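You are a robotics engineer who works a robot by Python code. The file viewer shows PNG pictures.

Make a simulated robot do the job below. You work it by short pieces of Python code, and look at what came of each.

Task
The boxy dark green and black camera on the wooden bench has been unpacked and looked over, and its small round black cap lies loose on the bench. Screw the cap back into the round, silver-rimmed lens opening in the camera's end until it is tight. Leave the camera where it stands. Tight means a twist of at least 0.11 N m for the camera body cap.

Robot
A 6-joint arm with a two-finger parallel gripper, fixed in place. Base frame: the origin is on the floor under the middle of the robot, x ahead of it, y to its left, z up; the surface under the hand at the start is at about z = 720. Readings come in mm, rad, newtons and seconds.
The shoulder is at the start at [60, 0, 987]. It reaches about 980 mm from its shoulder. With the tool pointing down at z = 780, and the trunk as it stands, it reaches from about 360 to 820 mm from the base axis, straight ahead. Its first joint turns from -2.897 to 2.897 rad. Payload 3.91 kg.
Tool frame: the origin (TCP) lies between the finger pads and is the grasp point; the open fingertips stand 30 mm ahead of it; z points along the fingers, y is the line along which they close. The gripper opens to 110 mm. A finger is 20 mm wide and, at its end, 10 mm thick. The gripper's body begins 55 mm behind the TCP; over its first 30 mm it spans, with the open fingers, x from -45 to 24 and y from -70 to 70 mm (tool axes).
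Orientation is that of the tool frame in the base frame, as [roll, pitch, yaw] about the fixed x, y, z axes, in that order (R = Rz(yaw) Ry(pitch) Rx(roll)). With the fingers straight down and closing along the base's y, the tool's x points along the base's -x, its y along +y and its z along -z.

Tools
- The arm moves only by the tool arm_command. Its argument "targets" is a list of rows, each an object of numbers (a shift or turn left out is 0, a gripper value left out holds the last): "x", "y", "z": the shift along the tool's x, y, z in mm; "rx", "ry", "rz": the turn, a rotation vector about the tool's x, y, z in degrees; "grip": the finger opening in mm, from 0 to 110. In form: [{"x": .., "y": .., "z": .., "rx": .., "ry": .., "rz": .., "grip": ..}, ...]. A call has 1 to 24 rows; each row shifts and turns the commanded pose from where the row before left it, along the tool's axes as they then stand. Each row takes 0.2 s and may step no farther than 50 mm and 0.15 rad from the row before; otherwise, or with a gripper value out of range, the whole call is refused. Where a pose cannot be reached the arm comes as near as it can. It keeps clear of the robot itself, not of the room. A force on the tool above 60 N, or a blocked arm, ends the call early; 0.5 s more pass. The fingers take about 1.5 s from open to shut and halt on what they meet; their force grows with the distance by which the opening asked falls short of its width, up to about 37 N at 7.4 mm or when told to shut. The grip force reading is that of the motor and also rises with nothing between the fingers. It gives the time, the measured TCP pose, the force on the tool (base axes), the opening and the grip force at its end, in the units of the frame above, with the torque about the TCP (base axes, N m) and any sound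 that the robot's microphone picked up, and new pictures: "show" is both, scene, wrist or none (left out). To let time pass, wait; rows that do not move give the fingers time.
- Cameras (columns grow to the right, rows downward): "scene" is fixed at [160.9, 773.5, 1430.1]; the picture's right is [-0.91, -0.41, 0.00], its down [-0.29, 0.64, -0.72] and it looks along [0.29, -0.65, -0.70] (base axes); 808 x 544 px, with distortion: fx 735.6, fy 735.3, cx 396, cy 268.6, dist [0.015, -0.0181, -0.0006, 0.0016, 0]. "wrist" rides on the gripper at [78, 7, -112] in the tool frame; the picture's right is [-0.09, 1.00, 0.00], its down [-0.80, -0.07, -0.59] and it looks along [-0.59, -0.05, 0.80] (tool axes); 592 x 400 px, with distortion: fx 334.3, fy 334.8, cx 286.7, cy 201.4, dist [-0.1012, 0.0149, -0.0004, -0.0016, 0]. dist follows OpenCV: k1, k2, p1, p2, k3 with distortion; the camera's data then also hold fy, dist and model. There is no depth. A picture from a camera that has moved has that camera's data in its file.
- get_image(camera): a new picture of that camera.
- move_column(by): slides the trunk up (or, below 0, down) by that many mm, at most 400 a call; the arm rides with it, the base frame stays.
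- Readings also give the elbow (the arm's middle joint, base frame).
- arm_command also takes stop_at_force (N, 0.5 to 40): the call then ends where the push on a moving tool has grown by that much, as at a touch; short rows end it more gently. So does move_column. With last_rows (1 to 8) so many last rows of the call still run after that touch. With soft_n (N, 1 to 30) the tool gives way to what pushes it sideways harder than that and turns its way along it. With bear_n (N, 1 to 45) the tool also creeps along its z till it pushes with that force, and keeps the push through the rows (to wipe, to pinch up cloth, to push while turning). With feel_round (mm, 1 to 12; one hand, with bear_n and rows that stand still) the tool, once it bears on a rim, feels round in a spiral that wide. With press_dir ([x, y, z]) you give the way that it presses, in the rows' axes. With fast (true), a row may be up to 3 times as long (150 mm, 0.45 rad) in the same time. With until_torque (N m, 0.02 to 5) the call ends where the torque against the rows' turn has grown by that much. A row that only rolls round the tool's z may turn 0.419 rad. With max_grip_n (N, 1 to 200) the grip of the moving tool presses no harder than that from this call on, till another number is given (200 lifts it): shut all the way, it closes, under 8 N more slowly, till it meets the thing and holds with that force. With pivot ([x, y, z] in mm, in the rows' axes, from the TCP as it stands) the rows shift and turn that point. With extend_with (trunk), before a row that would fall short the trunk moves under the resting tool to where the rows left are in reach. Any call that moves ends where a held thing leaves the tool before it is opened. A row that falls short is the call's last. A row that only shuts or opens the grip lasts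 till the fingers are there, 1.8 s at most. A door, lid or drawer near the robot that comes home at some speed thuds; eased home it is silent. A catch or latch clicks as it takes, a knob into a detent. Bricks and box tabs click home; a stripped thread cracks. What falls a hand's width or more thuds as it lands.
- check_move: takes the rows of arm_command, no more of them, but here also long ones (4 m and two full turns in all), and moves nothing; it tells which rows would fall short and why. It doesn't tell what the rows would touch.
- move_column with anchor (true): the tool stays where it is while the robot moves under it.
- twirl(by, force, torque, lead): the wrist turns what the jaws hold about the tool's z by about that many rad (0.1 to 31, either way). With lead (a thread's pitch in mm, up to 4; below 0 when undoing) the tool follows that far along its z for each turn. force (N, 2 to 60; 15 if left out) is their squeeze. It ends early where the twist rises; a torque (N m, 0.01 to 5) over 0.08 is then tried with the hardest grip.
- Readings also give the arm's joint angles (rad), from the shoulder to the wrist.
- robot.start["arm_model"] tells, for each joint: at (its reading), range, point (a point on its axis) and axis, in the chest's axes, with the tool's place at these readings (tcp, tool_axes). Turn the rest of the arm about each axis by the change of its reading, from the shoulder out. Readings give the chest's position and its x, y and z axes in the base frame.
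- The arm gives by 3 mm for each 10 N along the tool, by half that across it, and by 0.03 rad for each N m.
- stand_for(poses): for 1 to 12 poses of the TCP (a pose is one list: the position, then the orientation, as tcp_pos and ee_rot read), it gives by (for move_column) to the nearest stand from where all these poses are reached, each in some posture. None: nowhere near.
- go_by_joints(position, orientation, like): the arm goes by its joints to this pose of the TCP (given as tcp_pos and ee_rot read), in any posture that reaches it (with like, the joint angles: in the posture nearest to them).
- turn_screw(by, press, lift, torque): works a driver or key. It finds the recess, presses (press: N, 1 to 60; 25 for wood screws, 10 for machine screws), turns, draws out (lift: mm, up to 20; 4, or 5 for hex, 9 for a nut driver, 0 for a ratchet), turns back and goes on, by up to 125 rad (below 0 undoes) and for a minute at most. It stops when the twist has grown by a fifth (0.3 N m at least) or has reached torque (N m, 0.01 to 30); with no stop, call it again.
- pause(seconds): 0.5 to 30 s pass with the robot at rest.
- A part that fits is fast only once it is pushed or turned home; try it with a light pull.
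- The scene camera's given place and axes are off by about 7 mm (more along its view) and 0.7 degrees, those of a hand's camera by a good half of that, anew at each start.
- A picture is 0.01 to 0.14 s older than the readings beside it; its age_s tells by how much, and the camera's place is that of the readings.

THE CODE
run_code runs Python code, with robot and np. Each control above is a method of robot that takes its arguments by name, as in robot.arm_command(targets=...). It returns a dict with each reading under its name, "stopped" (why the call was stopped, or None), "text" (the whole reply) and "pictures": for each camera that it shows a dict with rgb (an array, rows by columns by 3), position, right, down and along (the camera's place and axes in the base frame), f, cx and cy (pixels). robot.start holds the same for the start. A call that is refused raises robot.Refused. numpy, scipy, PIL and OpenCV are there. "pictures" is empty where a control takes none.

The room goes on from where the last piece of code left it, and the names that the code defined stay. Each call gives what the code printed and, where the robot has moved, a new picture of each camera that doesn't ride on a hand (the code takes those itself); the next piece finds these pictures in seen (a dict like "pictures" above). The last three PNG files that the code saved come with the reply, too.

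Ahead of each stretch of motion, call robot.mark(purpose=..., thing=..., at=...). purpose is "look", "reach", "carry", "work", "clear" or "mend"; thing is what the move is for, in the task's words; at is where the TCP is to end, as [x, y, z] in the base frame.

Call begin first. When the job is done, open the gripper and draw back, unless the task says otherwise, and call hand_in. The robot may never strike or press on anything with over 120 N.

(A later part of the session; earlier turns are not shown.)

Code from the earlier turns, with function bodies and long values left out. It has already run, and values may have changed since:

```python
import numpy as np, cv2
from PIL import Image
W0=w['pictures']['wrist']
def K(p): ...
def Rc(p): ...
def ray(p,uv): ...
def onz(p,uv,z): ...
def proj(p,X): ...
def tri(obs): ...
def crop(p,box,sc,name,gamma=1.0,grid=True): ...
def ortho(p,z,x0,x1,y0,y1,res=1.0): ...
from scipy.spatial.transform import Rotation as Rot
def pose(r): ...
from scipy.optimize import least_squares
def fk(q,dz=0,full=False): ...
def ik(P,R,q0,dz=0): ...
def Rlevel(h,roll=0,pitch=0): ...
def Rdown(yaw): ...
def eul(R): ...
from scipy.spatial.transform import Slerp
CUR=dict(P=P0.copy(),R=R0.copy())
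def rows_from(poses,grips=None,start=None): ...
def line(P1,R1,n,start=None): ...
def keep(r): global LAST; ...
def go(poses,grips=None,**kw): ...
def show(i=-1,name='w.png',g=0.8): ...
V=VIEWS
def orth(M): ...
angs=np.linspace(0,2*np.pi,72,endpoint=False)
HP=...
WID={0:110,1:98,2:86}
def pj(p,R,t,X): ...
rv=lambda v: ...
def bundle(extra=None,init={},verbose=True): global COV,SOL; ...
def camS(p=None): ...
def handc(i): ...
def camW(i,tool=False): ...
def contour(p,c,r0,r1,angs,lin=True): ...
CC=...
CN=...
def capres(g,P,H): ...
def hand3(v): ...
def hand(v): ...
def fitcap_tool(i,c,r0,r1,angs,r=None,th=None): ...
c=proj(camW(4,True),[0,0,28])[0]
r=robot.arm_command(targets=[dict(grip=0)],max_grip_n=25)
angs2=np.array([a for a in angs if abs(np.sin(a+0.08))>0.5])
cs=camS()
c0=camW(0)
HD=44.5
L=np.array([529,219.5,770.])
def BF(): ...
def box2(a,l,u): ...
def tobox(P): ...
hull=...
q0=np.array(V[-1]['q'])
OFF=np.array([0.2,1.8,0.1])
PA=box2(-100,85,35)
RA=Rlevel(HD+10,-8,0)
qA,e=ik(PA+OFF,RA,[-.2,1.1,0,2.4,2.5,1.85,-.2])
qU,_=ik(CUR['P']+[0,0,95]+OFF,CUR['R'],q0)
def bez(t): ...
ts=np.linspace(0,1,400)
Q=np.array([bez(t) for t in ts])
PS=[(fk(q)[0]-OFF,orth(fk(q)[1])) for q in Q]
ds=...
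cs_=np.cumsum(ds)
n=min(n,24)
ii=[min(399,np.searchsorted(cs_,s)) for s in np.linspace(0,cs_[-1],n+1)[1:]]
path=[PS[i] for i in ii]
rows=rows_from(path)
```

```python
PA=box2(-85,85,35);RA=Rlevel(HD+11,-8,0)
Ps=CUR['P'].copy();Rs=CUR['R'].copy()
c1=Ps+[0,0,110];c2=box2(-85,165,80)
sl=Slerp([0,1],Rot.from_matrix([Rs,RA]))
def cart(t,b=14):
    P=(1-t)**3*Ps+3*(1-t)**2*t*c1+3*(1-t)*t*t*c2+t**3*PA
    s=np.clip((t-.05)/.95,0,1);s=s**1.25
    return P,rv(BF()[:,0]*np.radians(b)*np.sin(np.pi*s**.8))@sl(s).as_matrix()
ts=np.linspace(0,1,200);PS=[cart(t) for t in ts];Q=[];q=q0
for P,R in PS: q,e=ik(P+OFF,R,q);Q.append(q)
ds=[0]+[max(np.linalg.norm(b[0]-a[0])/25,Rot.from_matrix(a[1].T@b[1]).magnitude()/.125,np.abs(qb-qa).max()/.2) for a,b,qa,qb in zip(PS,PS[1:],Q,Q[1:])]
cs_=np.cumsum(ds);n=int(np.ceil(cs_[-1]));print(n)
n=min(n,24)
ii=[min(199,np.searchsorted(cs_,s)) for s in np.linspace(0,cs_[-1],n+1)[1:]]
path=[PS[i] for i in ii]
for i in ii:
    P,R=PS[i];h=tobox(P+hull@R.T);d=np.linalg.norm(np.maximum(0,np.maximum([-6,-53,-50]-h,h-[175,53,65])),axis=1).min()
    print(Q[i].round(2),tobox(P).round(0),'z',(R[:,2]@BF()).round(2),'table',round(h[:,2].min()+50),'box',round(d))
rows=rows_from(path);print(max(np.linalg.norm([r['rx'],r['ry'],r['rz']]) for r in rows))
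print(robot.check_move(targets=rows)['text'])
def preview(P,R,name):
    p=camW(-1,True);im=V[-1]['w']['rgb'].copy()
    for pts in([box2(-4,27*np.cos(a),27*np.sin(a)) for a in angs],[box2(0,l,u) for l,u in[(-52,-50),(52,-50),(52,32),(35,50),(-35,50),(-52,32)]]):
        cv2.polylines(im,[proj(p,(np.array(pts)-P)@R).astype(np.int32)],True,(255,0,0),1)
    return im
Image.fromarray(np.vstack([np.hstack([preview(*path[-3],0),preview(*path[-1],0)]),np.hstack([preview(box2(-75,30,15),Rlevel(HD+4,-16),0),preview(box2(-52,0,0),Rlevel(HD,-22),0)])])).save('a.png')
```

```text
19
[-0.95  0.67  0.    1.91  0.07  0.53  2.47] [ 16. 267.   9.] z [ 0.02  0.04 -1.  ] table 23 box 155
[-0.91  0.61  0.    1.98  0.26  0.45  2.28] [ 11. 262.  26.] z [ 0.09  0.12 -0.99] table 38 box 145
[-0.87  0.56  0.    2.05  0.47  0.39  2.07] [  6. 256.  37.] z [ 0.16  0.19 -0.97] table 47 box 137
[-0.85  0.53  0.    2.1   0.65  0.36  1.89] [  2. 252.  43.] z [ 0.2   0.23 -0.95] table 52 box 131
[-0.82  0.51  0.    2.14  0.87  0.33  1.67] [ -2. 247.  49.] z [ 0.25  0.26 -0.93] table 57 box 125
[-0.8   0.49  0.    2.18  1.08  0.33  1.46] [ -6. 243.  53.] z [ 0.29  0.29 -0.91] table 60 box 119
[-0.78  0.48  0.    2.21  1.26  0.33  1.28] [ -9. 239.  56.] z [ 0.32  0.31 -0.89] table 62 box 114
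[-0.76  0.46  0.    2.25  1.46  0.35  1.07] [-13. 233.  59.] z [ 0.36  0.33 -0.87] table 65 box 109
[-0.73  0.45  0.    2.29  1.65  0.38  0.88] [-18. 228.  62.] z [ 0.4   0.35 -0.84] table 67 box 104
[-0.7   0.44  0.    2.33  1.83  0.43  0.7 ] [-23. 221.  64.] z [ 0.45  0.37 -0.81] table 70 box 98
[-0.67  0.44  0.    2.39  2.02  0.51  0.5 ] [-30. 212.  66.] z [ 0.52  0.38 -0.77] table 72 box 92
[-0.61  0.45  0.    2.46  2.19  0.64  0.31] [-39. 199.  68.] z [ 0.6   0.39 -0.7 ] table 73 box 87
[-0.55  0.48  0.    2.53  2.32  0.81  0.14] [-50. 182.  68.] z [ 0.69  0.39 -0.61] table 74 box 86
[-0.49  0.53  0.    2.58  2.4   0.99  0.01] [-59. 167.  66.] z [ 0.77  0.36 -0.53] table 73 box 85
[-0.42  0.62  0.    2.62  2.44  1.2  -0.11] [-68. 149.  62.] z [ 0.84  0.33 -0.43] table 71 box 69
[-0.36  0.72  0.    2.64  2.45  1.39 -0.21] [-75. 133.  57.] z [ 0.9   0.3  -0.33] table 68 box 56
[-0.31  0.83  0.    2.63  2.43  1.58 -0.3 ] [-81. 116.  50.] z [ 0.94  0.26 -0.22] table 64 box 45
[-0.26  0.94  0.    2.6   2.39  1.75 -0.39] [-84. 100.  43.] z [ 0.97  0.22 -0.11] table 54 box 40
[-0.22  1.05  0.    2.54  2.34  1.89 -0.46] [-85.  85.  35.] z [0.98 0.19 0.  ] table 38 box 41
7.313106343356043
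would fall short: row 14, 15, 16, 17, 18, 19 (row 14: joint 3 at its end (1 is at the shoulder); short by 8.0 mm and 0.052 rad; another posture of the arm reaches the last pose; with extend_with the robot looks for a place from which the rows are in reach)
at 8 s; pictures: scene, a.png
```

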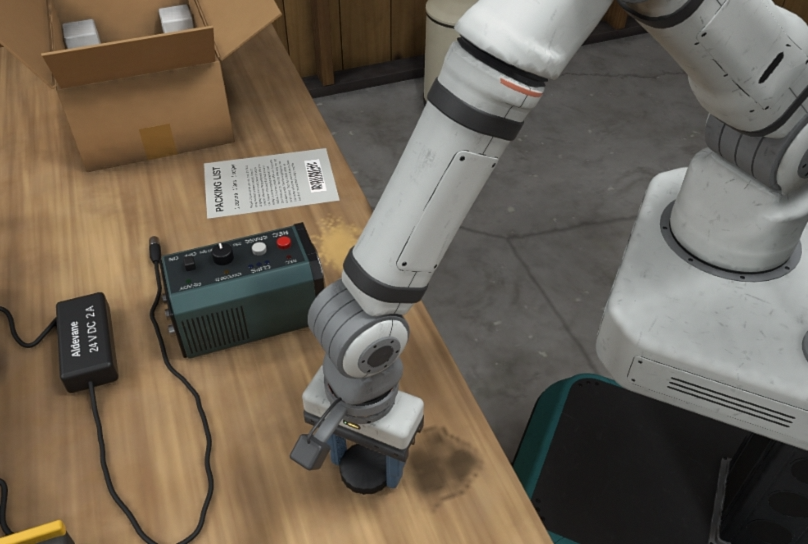

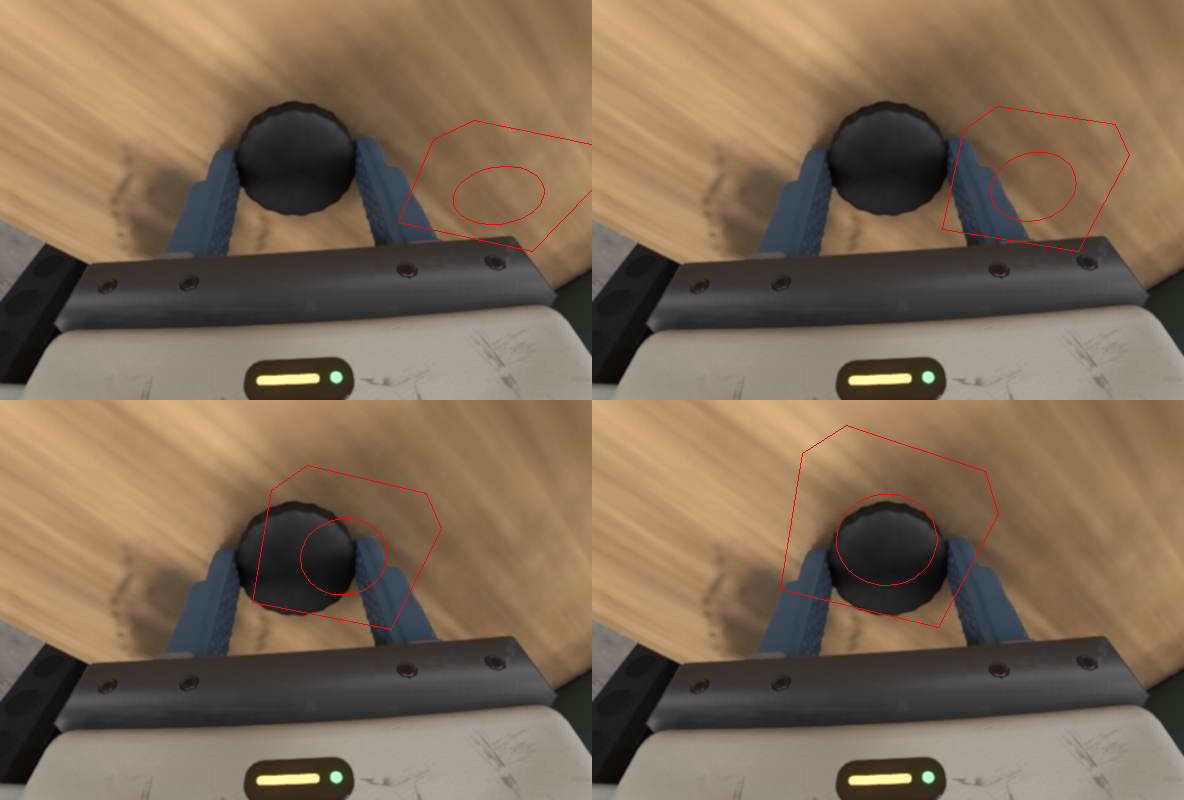

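```python
PA=box2(-76,72,24);RA=Rlevel(HD+20,-8,0)
c1=Ps+[0,0,85];c2=box2(-62,170,55)
sl=Slerp([0,1],Rot.from_matrix([Rs,RA]))
ts=np.linspace(0,1,200);PS=[cart(t,16) for t in ts];Q=[];q=q0
for P,R in PS: q,e=ik(P+OFF,R,q);Q.append(q)
ds=[0]+[max(np.linalg.norm(b[0]-a[0])/22,Rot.from_matrix(a[1].T@b[1]).magnitude()/.125,np.abs(qb-qa).max()/.19) for a,b,qa,qb in zip(PS,PS[1:],Q,Q[1:])]
cs_=np.cumsum(ds);n=int(np.ceil(cs_[-1]));print(n)
ii=[min(199,np.searchsorted(cs_,s)) for s in np.linspace(0,cs_[-1],n+1)[1:]]
path=[PS[i] for i in ii]
for i in ii:
    P,R=PS[i];h=tobox(P+hull@R.T);d=np.linalg.norm(np.maximum(0,np.maximum([-6,-53,-50]-h,h-[175,53,65])),axis=1).min()
    print(Q[i].round(2),tobox(P).round(0),'z',(R[:,2]@BF()).round(2),'table',round(h[:,2].min()+50),'box',round(d))
rows=rows_from(path);print(max(np.linalg.norm([r['rx'],r['ry'],r['rz']]) for r in rows))
print(robot.check_move(targets=rows)['text'])
Image.fromarray(np.hstack([preview(*path[-3],0),preview(*path[-1],0)])).save('a.png')
```

```text
19
[-0.95  0.68  0.    1.91  0.08  0.52  2.45] [ 16. 267.   3.] z [ 0.02  0.04 -1.  ] table 17 box 154
[-0.91  0.64  0.    1.97  0.27  0.45  2.26] [ 13. 263.  14.] z [ 0.08  0.13 -0.99] table 26 box 146
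[-0.88  0.61  0.    2.02  0.47  0.41  2.06] [ 10. 259.  22.] z [ 0.13  0.19 -0.97] table 32 box 138
[-0.85  0.59  0.    2.06  0.65  0.38  1.87] [  7. 255.  27.] z [ 0.17  0.24 -0.96] table 36 box 130
[-0.83  0.57  0.    2.09  0.84  0.37  1.68] [  5. 251.  30.] z [ 0.2   0.28 -0.94] table 39 box 124
[-0.81  0.56  0.    2.12  1.    0.36  1.51] [  2. 248.  33.] z [ 0.24  0.31 -0.92] table 41 box 118
[-0.78  0.55  0.    2.16  1.2   0.37  1.31] [ -1. 243.  36.] z [ 0.27  0.34 -0.9 ] table 43 box 111
[-0.76  0.54  0.    2.19  1.35  0.39  1.15] [ -4. 239.  39.] z [ 0.31  0.36 -0.88] table 45 box 105
[-0.73  0.53  0.    2.23  1.54  0.43  0.95] [ -8. 233.  41.] z [ 0.35  0.4  -0.85] table 47 box 97
[-0.69  0.52  0.    2.27  1.71  0.48  0.77] [-12. 227.  43.] z [ 0.4   0.42 -0.81] table 49 box 90
[-0.65  0.53  0.    2.32  1.88  0.56  0.57] [-18. 217.  46.] z [ 0.47  0.45 -0.76] table 51 box 83
[-0.59  0.54  0.    2.38  2.03  0.68  0.39] [-26. 203.  47.] z [ 0.54  0.47 -0.69] table 53 box 76
[-0.52  0.57  0.    2.44  2.15  0.84  0.22] [-35. 187.  48.] z [ 0.63  0.48 -0.61] table 54 box 70
[-0.45  0.62  0.    2.49  2.22  1.    0.08] [-44. 169.  46.] z [ 0.71  0.47 -0.52] table 54 box 66
[-0.38  0.69  0.    2.52  2.25  1.17 -0.04] [-53. 150.  44.] z [ 0.79  0.45 -0.42] table 53 box 64
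[-0.31  0.77  0.    2.53  2.25  1.34 -0.16] [-61. 130.  40.] z [ 0.85  0.42 -0.32] table 51 box 52
[-0.24  0.87  0.    2.52  2.22  1.5  -0.26] [-67. 110.  35.] z [ 0.89  0.39 -0.22] table 49 box 34
[-0.17  0.96  0.    2.49  2.17  1.63 -0.35] [-72.  91.  30.] z [ 0.92  0.36 -0.11] table 41 box 24
[-0.12  1.04  0.    2.43  2.11  1.75 -0.43] [-76.  72.  24.] z [0.94 0.34 0.  ] table 27 box 27
7.11818646030099
every row is in reach
at 8 s; pictures: scene, a.png
```

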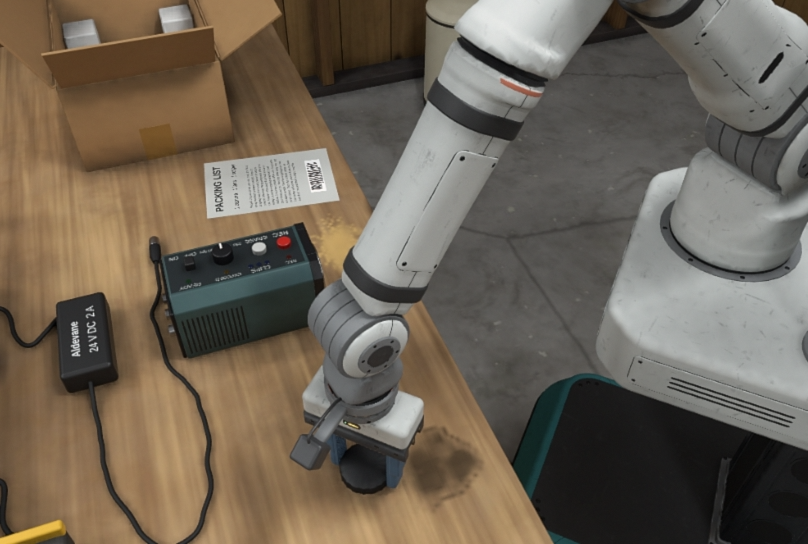

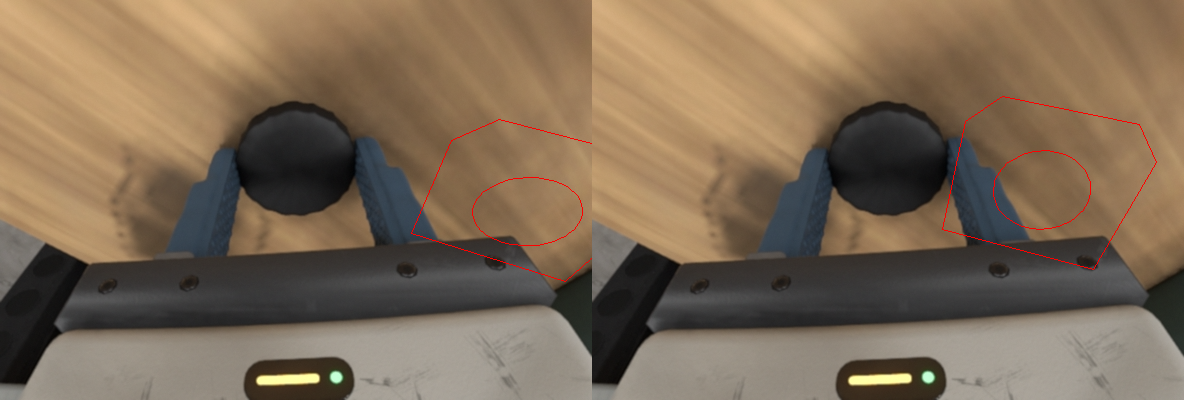

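```python
robot.mark(purpose='carry',thing='small round black cap',at=box2(-35,0,0).round().tolist())
go(path[:-1]);WID[6]=56.2
print(fitcap_tool(6,c,48,66,angs2))
show(-1,'w.png',0.7)
crop(V[-1]['w'],(360,90,592,280),6,'a.png',0.6)
crop(V[-1]['s'],(270,180,560,400),5,'b.png',0.6)
```

```text
time: 10.6
tcp_pos: [362.7, 365.4, 815.3]
ee_rot: [-3.033, -0.685, 1.385]
wrist_force: [0.7, 0.4, -1.2]
wrist_torque: [0.03, -0.03, 0.01]
width: 38.4
gripper_force: 0.0
joint angles: [-0.66, 0.524, 0.0, 2.309, 1.854, 0.546, 0.609]
elbow: [246.5, 141.5, 1314.7]
joints allow a turn about the tool's z of: [2.269, -3.491]
trunk travel left (down, up): [-412.0, 198.0]
chest position: [0.2, 1.9, 987.2]
chest axes: [[1.0, 0.0002, -0.0001], [-0.0002, 1.0, 0.0], [0.0001, 0.0, 1.0]]
stopped in row 11: the held thing left the tool; the commanded pose is now the measured one
err [-50.705 131.64   15.477] [-40.235  21.317  15.376]
(array([-4.012, -2.369, 22.614]), np.float64(3.231872392370629))
at 11 s; pictures: scene, w.png, a.png, b.png
```

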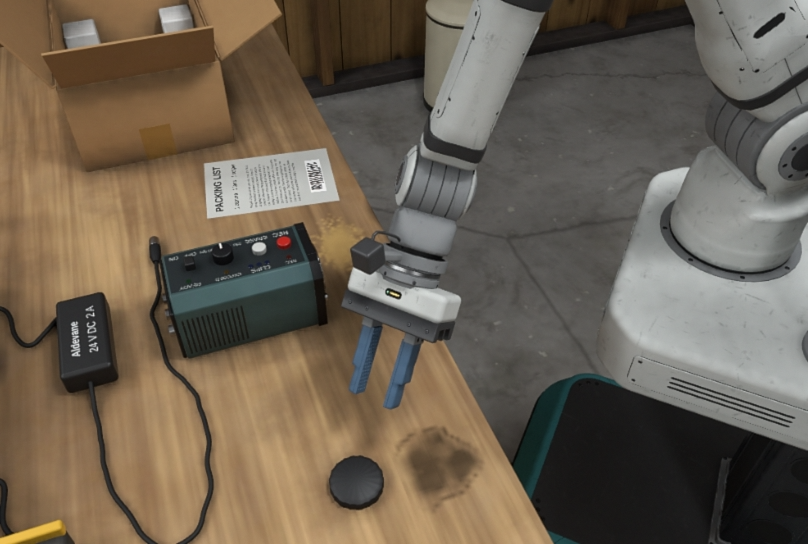

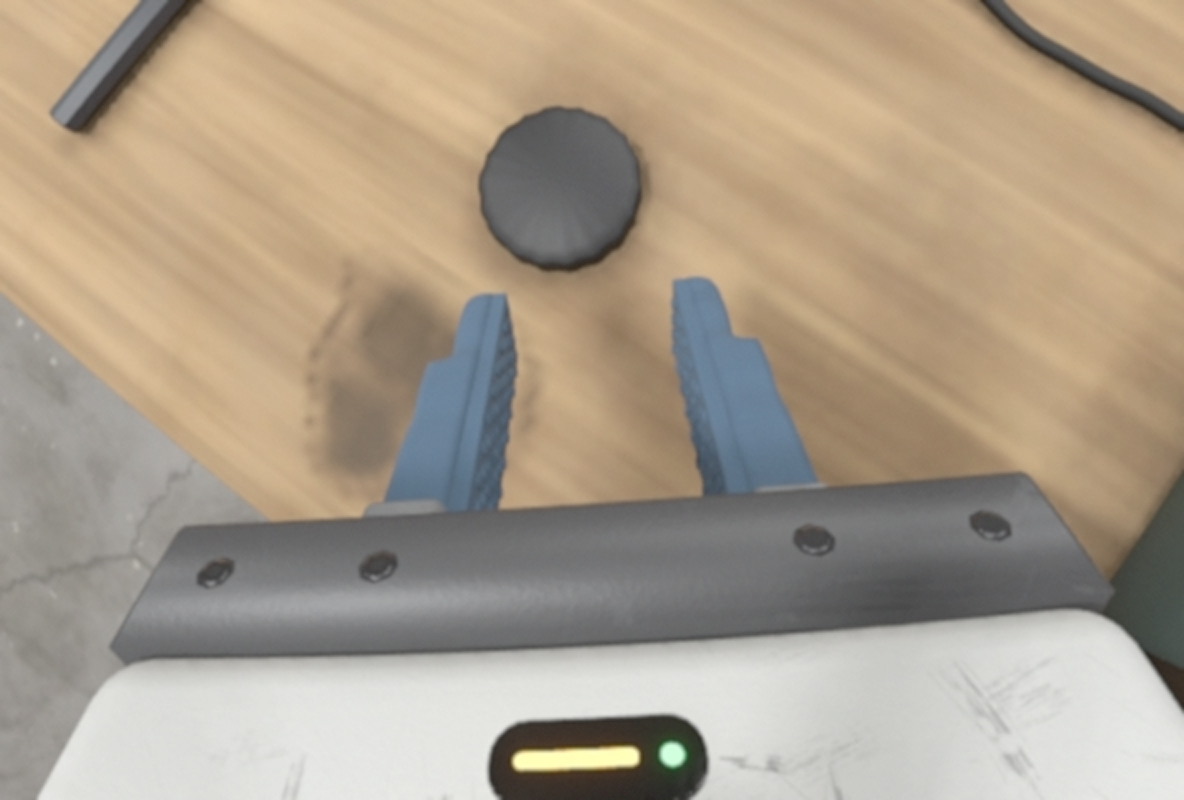

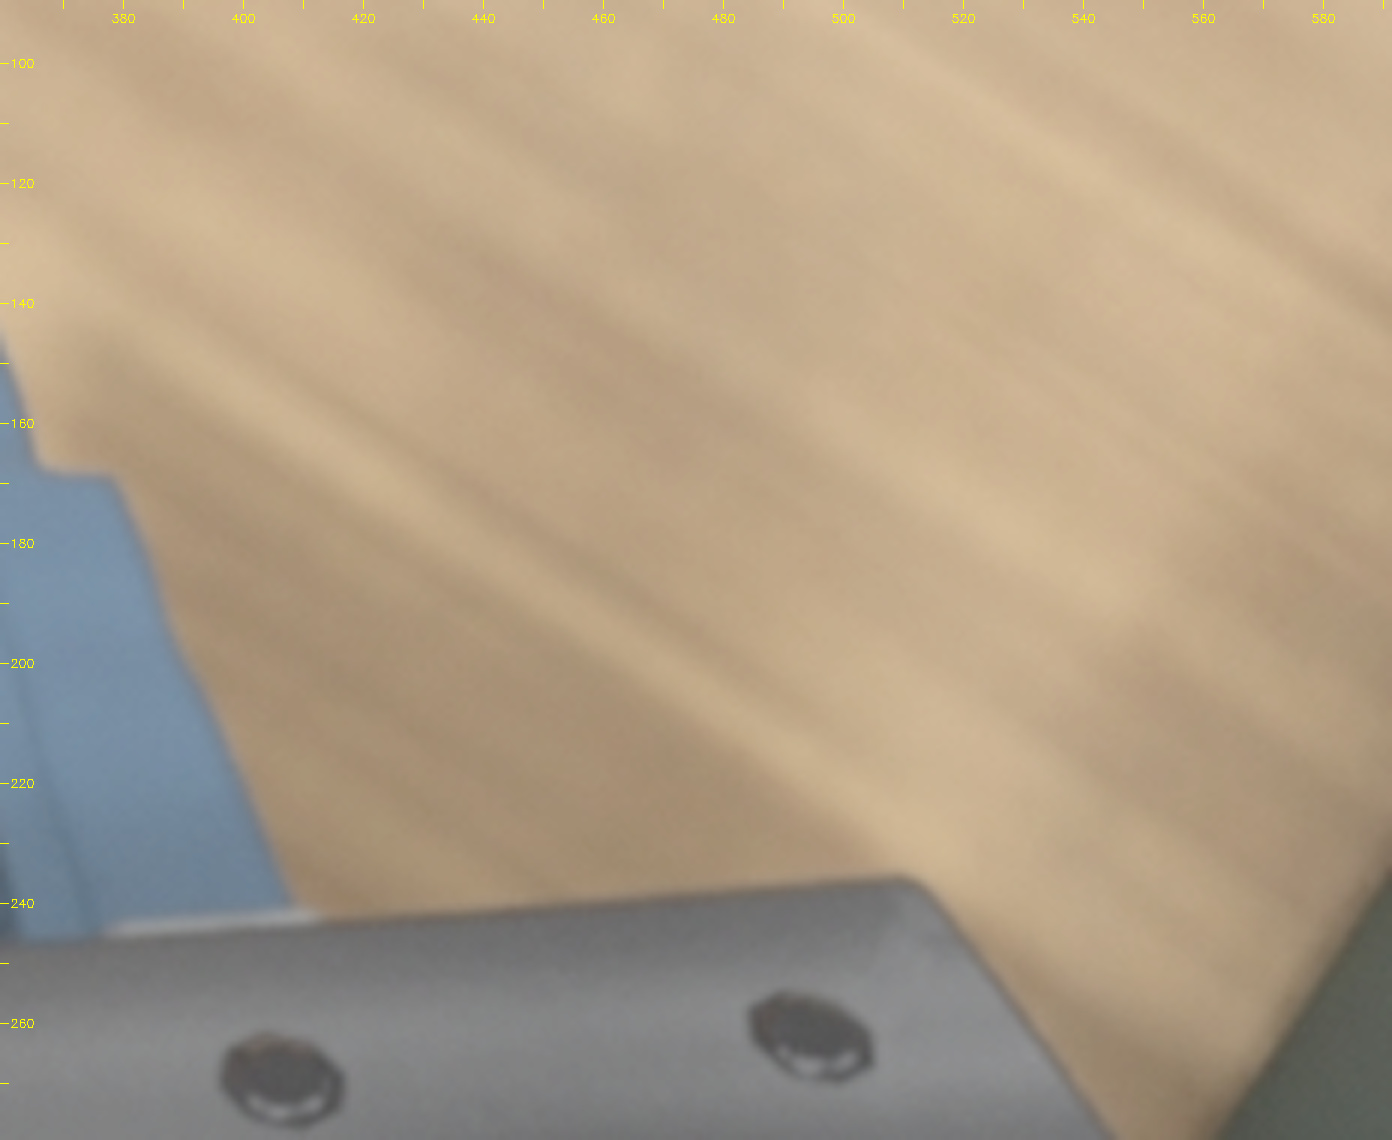

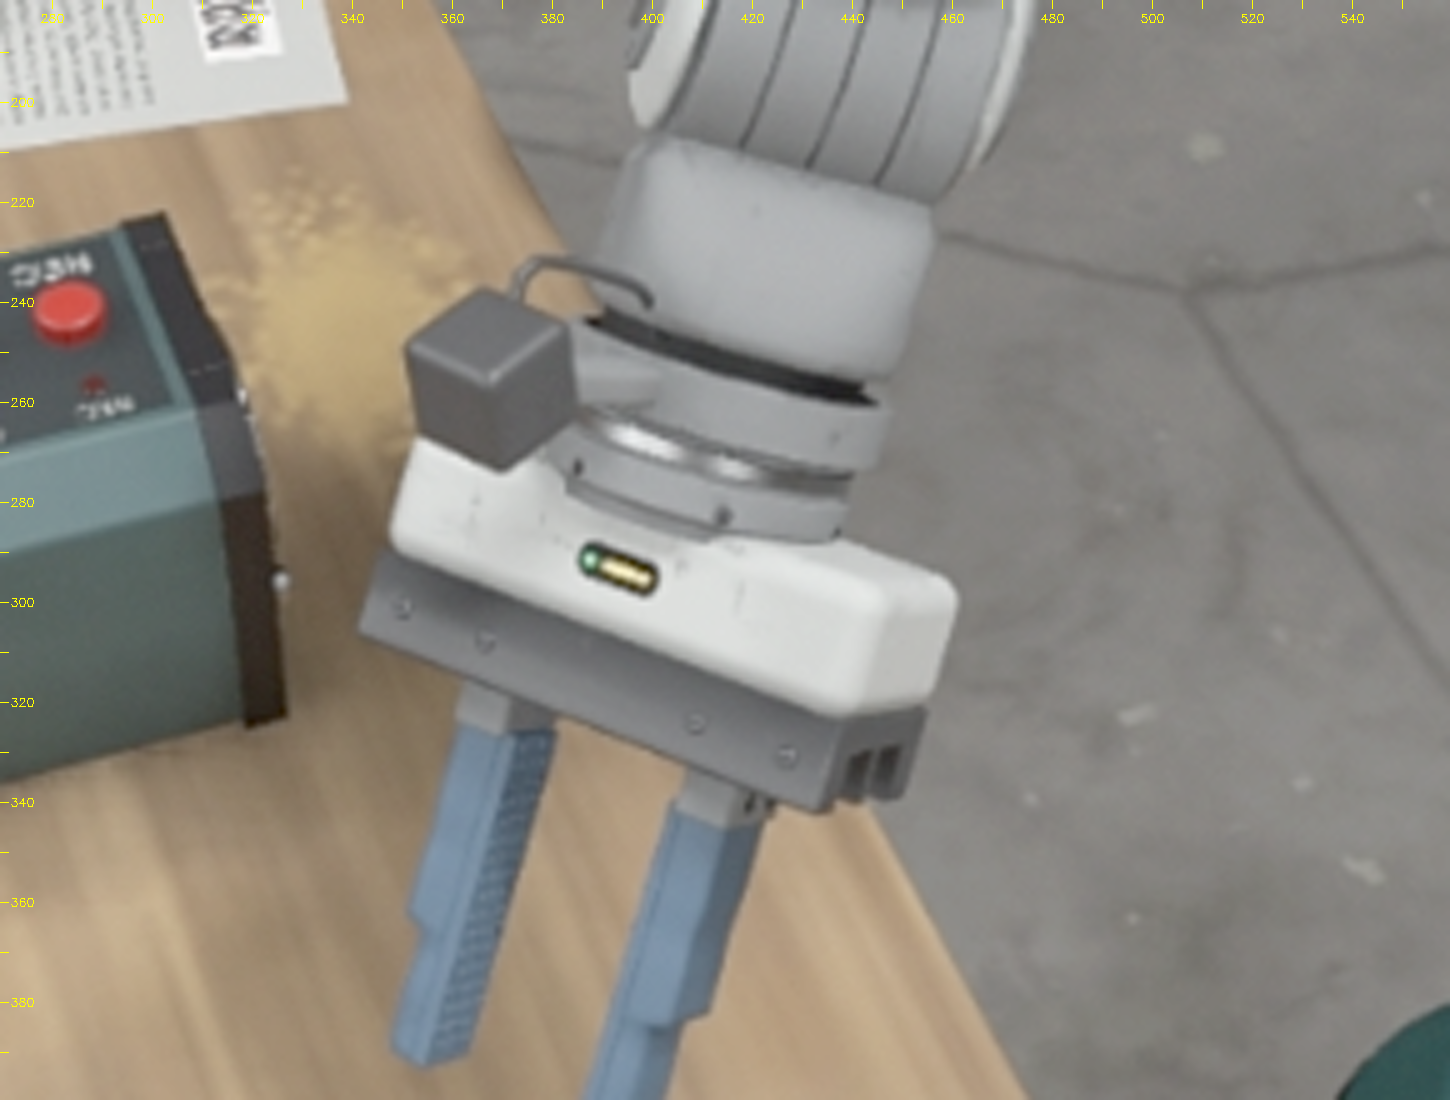

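```python
WID[5]=56.2;WID[6]=38.4
HP['led'][6]=(387.4,291.3);HP['s1'][6]=(350,301);HP['s2'][6]=(366.5,307.5);HP['s3'][6]=(408.7,323.8);HP['s4'][6]=(426.8,330.6)
HP['led'][4]=(345.1,422);HP['s3'][4]=(376.6,446.5);HP['s4'][4]=(395.5,454.2);HP['s1'][4]=(311.6,420.8)
CC[4]=contour(V[4]['w'],c,48,66,angs2)
CN[4]=np.c_[cv2.undistortPoints(CC[4][:,None],K(W0),np.array(W0['dist']))[:,0],np.ones(len(CC[4]))]
bundle(capres,dict(cap=[353,426,730,9,29,0]),False)
for k in('wr','wt','tz','fx','fo','h4','h6','cap'):print(k,SOL[k])
def fitcap_world(obs,x0,free=True):
    D=[(p['position'],np.array([ray(p,u) for u in pts]),p['f']) for p,pts in obs]
    def f(x):
        cx,cy,zt,th,r=x if free else np.r_[x,SOL['cap'][2:5]];o=[]
        for t,d,ff in D:
            a=t[:2]+d[:,:2]*((zt-t[2])/d[:,2:])-[cx,cy];b=t[:2]+d[:,:2]*((zt-th-t[2])/d[:,2:])-[cx,cy]
            s=np.clip(-(a*(b-a)).sum(1)/((b-a)**2).sum(1),0,1);o.append((np.linalg.norm(a+s[:,None]*(b-a),axis=1)-r)*ff/((zt-t[2])/d[:,2]))
        return np.concatenate(o)
    s=least_squares(f,x0 if free else x0[:2],loss='soft_l1',f_scale=.7);return s.x,np.std(s.fun)
o1=(camW(6),contour(V[6]['w'],np.array([280,94.]),35,46,angs));o2=(camS(),contour(V[6]['s'],np.array([356,482.]),22,32,angs))
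x0=[358,445,729,10,29]
print(fitcap_world([o1,o2],x0),fitcap_world([o1],x0,False),fitcap_world([o2],x0,False))
def avg(cam,n=6):
    ps=[robot.get_image(camera=cam)['pictures'][cam] for _ in range(n)];p=dict(ps[0]);p['rgb']=np.mean([q['rgb'] for q in ps],0);return p
crop(avg('wrist'),(200,40,400,260),6,'a.png',0.6)
crop(avg('scene'),(316,442,396,522),12,'b.png',0.5)
```

```text
wr [-0.002 -0.004  0.001]
wt [ 4.13  -3.763 -2.657]
tz [720.37]
fx [9.49]
fo [0.95]
h4 [-0.132 -0.002 -0.062  0.    -0.    -0.   ]
h6 [-0.108 -0.324  0.198 -0.     0.    -0.   ]
cap [353.152 424.313 729.659  10.32   28.78    0.035]
(array([355.236, 445.292, 730.149,   9.079,  28.922]), np.float64(0.6702861199825012)) (array([355.185, 445.652]), np.float64(0.8838587658289655)) (array([355.451, 444.723]), np.float64(0.43435989802554054))
at 12 s; pictures: a.png, b.png
```

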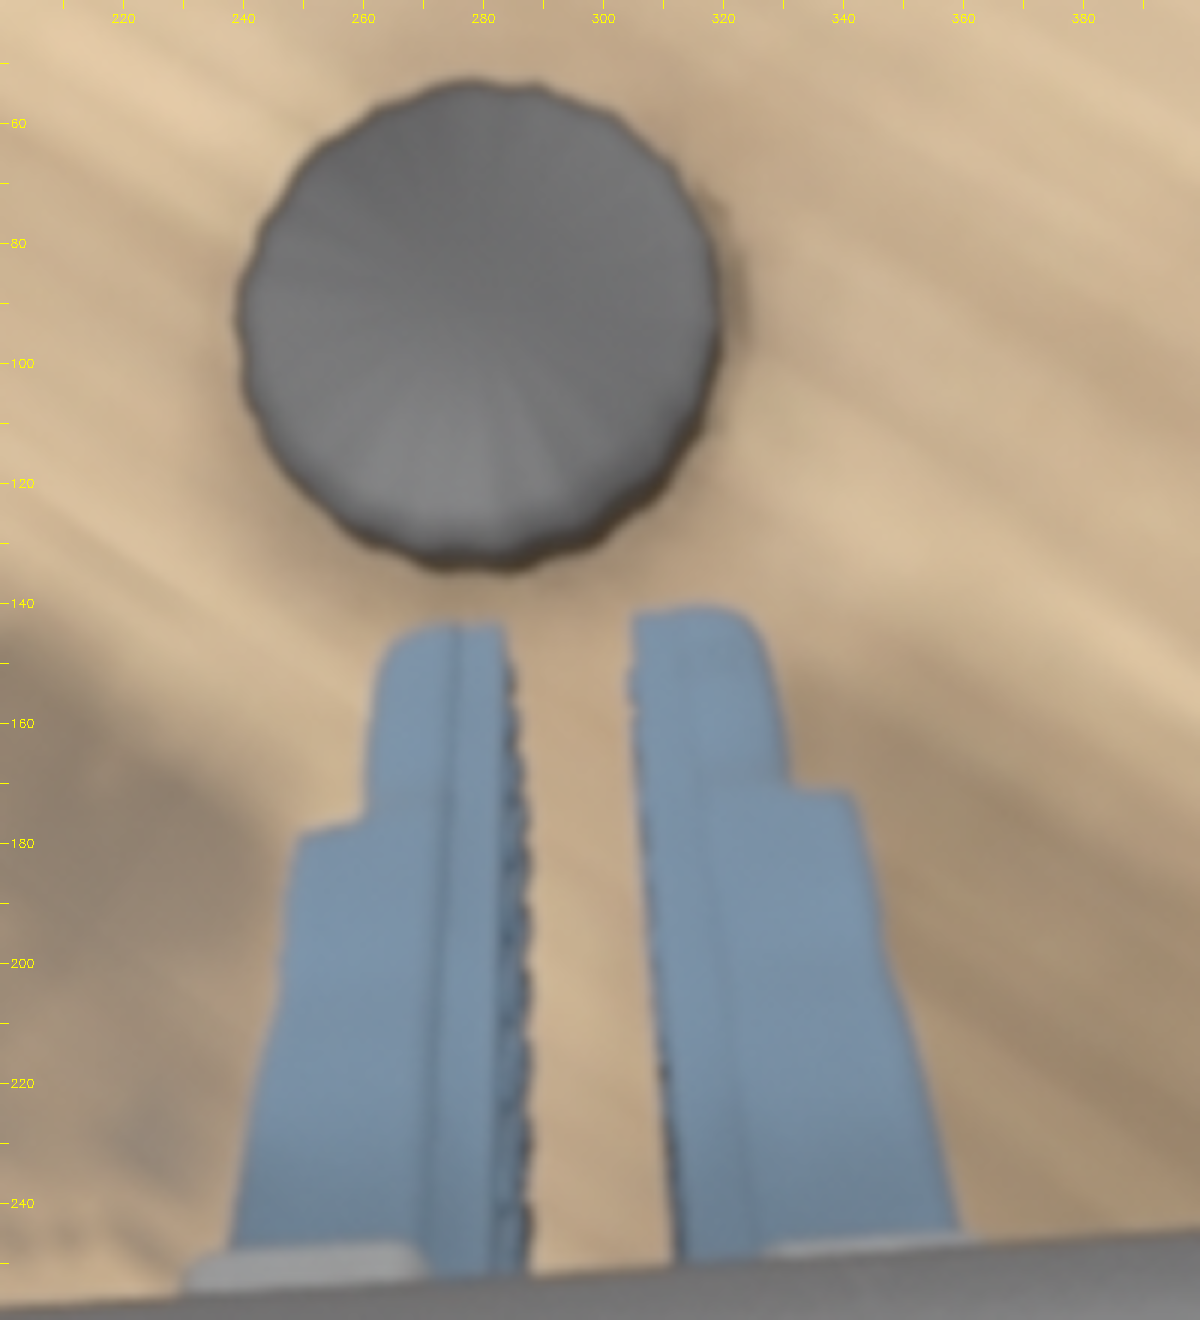

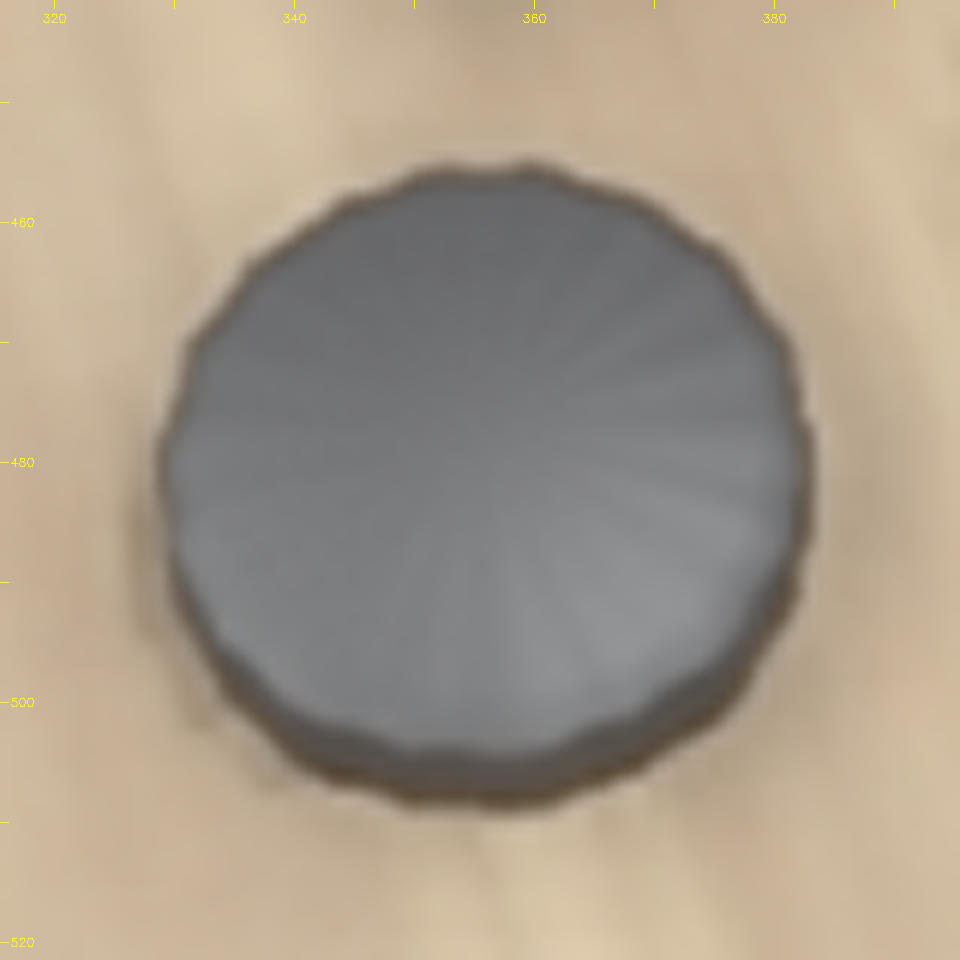

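```python
CUR['P'],CUR['R']=hand(V[6])
Pa,Ra=CUR['P'].copy(),CUR['R'].copy();Pb=np.array([355.3,445.0,770]);Rb=Rdown(-90)
qa=np.array(V[6]['q']);qb,_=ik(Pb+OFF,Rb,q0)
back=[]
for t in np.linspace(0,1,12)[1:]:
    R=orth(fk(qa+(qb-qa)*t)[1]);P=(1-t)**2*Pa+2*t*(1-t)*(Pb+[0,0,45])+t*t*Pb;back.append((P,R))
q=qa
for P,R in back:
    q,e=ik(P+OFF,R,q);print(q.round(2),P.round(),round((P+hull[:20]@R.T)[:,2].min()))
rows=rows_from(back);print(max(np.linalg.norm([r['rx'],r['ry'],r['rz']]) for r in rows))
ck=robot.check_move(targets=rows)['text'];print(ck)
```

```text
[-0.67  0.55  0.    2.24  1.63  0.55  0.83] [362. 379. 815.] 779
[-0.69  0.57  0.    2.17  1.42  0.57  1.04] [360. 391. 814.] 776
[-0.72  0.59  0.    2.1   1.23  0.59  1.25] [359. 403. 812.] 772
[-0.74  0.62  0.    2.03  1.05  0.62  1.44] [358. 413. 809.] 768
[-0.77  0.64  0.    1.97  0.88  0.64  1.61] [358. 421. 806.] 764
[-0.8   0.66  0.    1.91  0.73  0.66  1.78] [357. 428. 802.] 760
[-0.84  0.68  0.    1.87  0.58  0.67  1.93] [356. 434. 797.] 756
[-0.87  0.7   0.    1.83  0.44  0.67  2.08] [356. 439. 791.] 752
[-0.91  0.71  0.    1.81  0.3   0.66  2.23] [356. 442. 785.] 747
[-0.95  0.72  0.    1.81  0.16  0.63  2.38] [355. 444. 778.] 742
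[-0.98  0.73  0.    1.82  0.    0.6   2.56] [355. 445. 770.] 736
5.446928851097808
every row is in reach
at 12 s; pictures: scene
```

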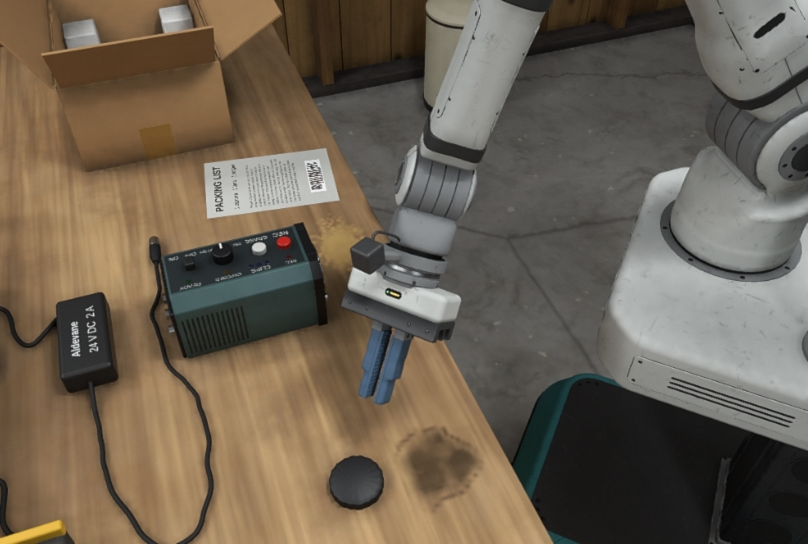

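```python
robot.mark(purpose='mend',thing='small round black cap',at=[355,445,751])
go(back,[70]*len(back));WID[7]=70
c7=proj(camW(7,True),[0,0,45])[0]
print(hand(V[-1]),fitcap_tool(7,c7,46,62,angs))
crop(V[-1]['w'],(180,70,420,230),6,'a.png',0.6)
```

```text
time: 14.8
tcp_pos: [355.1, 445.4, 770.0]
ee_rot: [3.139, -0.004, 1.569]
wrist_force: [0.3, 0.1, 0.1]
wrist_torque: [-0.01, -0.03, 0.03]
width: 69.4
gripper_force: 0.0
joint angles: [-0.986, 0.728, 0.0, 1.82, 0.002, 0.588, 2.557]
elbow: [223.6, 246.9, 1260.1]
joints allow a turn about the tool's z of: [0.349, -5.585]
trunk travel left (down, up): [-412.0, 198.0]
chest position: [0.0, 2.0, 987.2]
chest axes: [[1.0, 0.0001, 0.0001], [-0.0001, 1.0, -0.0001], [-0.0001, 0.0001, 1.0]]
err [-0.2  0.4  0. ] [ 0.229 -0.149 -0.103]
(array([354.69 , 445.144, 770.067]), array([[ 0.001,  1.   ,  0.002],
       [ 1.   , -0.001,  0.004],
       [ 0.004,  0.002, -1.   ]])) (array([-0.704,  1.24 , 39.896]), np.float64(0.26084355030954604))
at 15 s; pictures: scene, a.png
```

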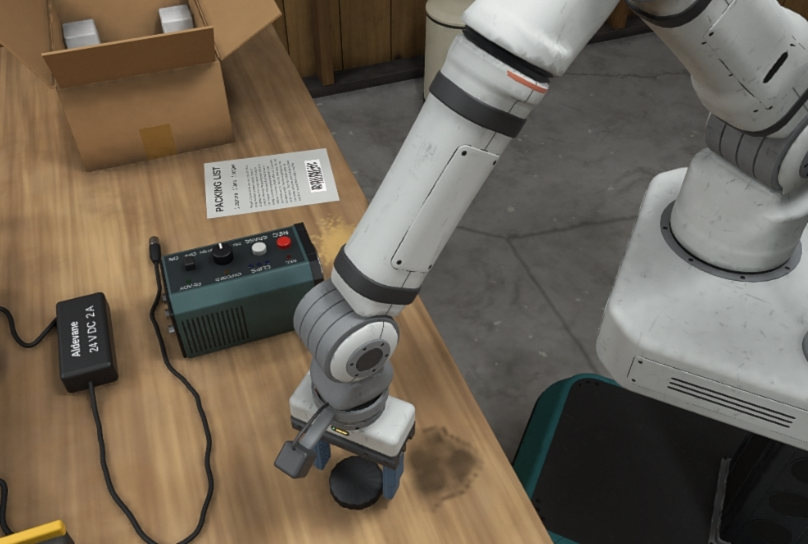

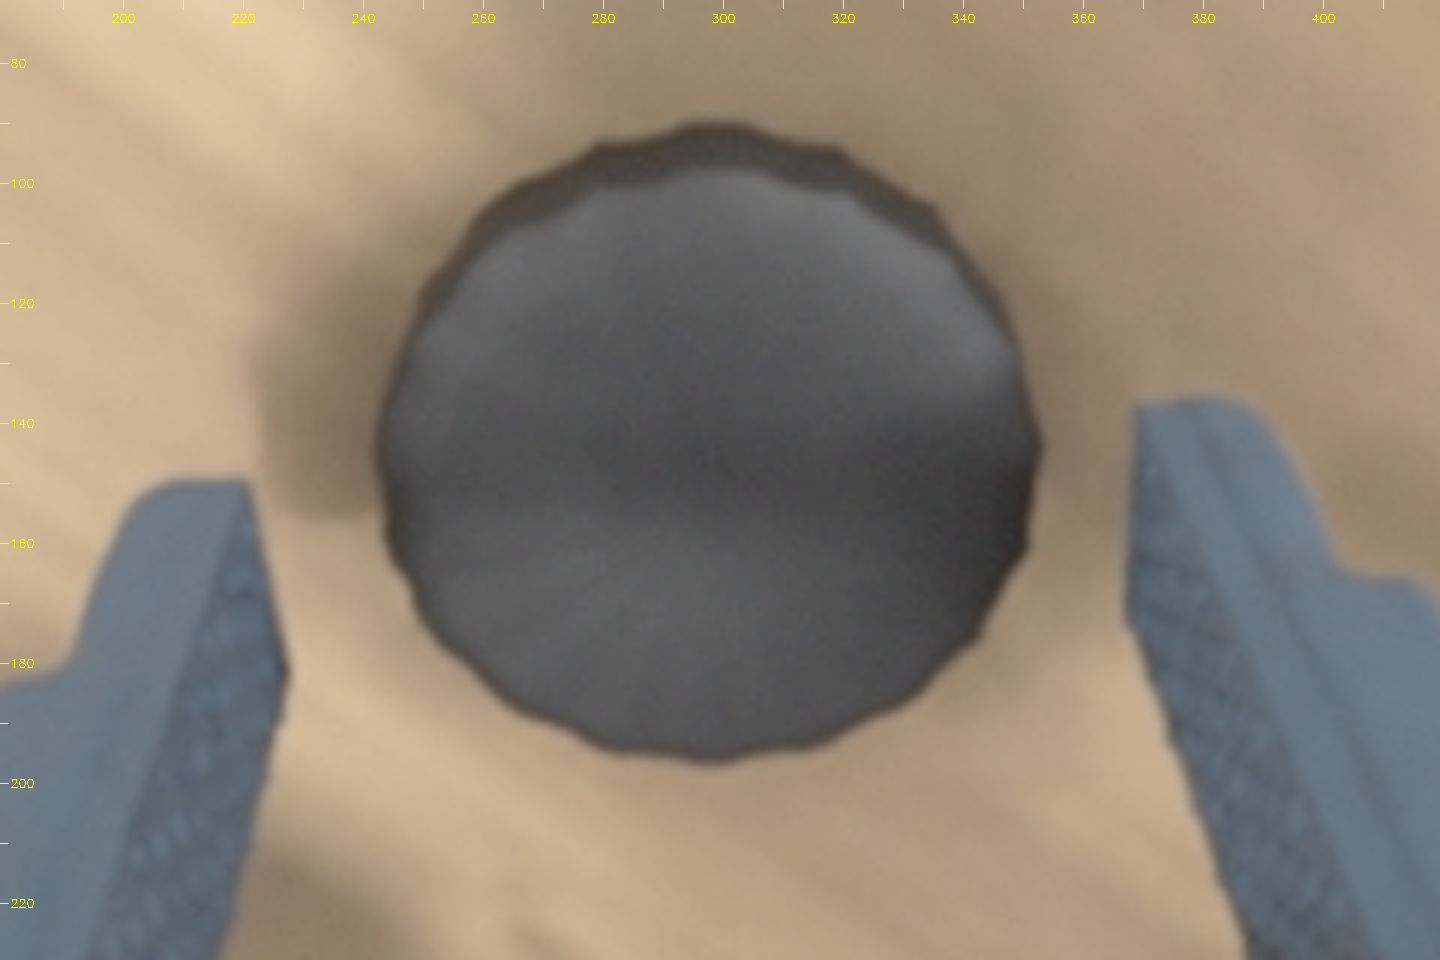

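```python
robot.mark(purpose='mend',thing='small round black cap',at=[356,445,750])
pp=line([355.8,444.6,753.5],Rb,3)+[(np.array([355.8,444.6,z]),Rb) for z in np.arange(752.7,745.5,-.8)]
go(pp,[67]*len(pp),stop_at_force=2.5);WID[8]=67
c8=proj(camW(8,True),[0,0,25])[0]
print(hand(V[-1]),fitcap_tool(8,c8,48,68,angs2))
crop(V[-1]['w'],(180,80,420,240),6,'a.png',0.6)
```

```text
time: 17.6
tcp_pos: [357.9, 444.7, 750.5]
ee_rot: [3.139, -0.004, 1.569]
wrist_force: [0.2, 0.4, 1.4]
wrist_torque: [0.0, 0.03, -0.01]
width: 66.7
gripper_force: 0.1
joint angles: [-0.981, 0.768, 0.0, 1.815, 0.003, 0.555, 2.55]
elbow: [229.4, 253.5, 1247.0]
joints allow a turn about the tool's z of: [0.349, -5.585]
trunk travel left (down, up): [-412.0, 198.0]
chest position: [0.2, 2.0, 987.2]
chest axes: [[1.0, 0.0001, -0.0001], [-0.0001, 1.0, -0.0001], [0.0001, 0.0001, 1.0]]
stopped in row 11: the force on the tool changed by as much as was asked; the commanded pose now lies on the row's line, as far along as the tool got
err [2.1 0.1 5. ] [ 0.229 -0.149 -0.103]
(array([356.848, 444.498, 750.115]), array([[ 0.001,  1.   ,  0.001],
       [ 1.   , -0.001,  0.004],
       [ 0.004,  0.001, -1.   ]])) (array([ 0.283, -1.081, 19.808]), np.float64(0.2668871211531575))
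at 18 s; pictures: scene, a.png
```

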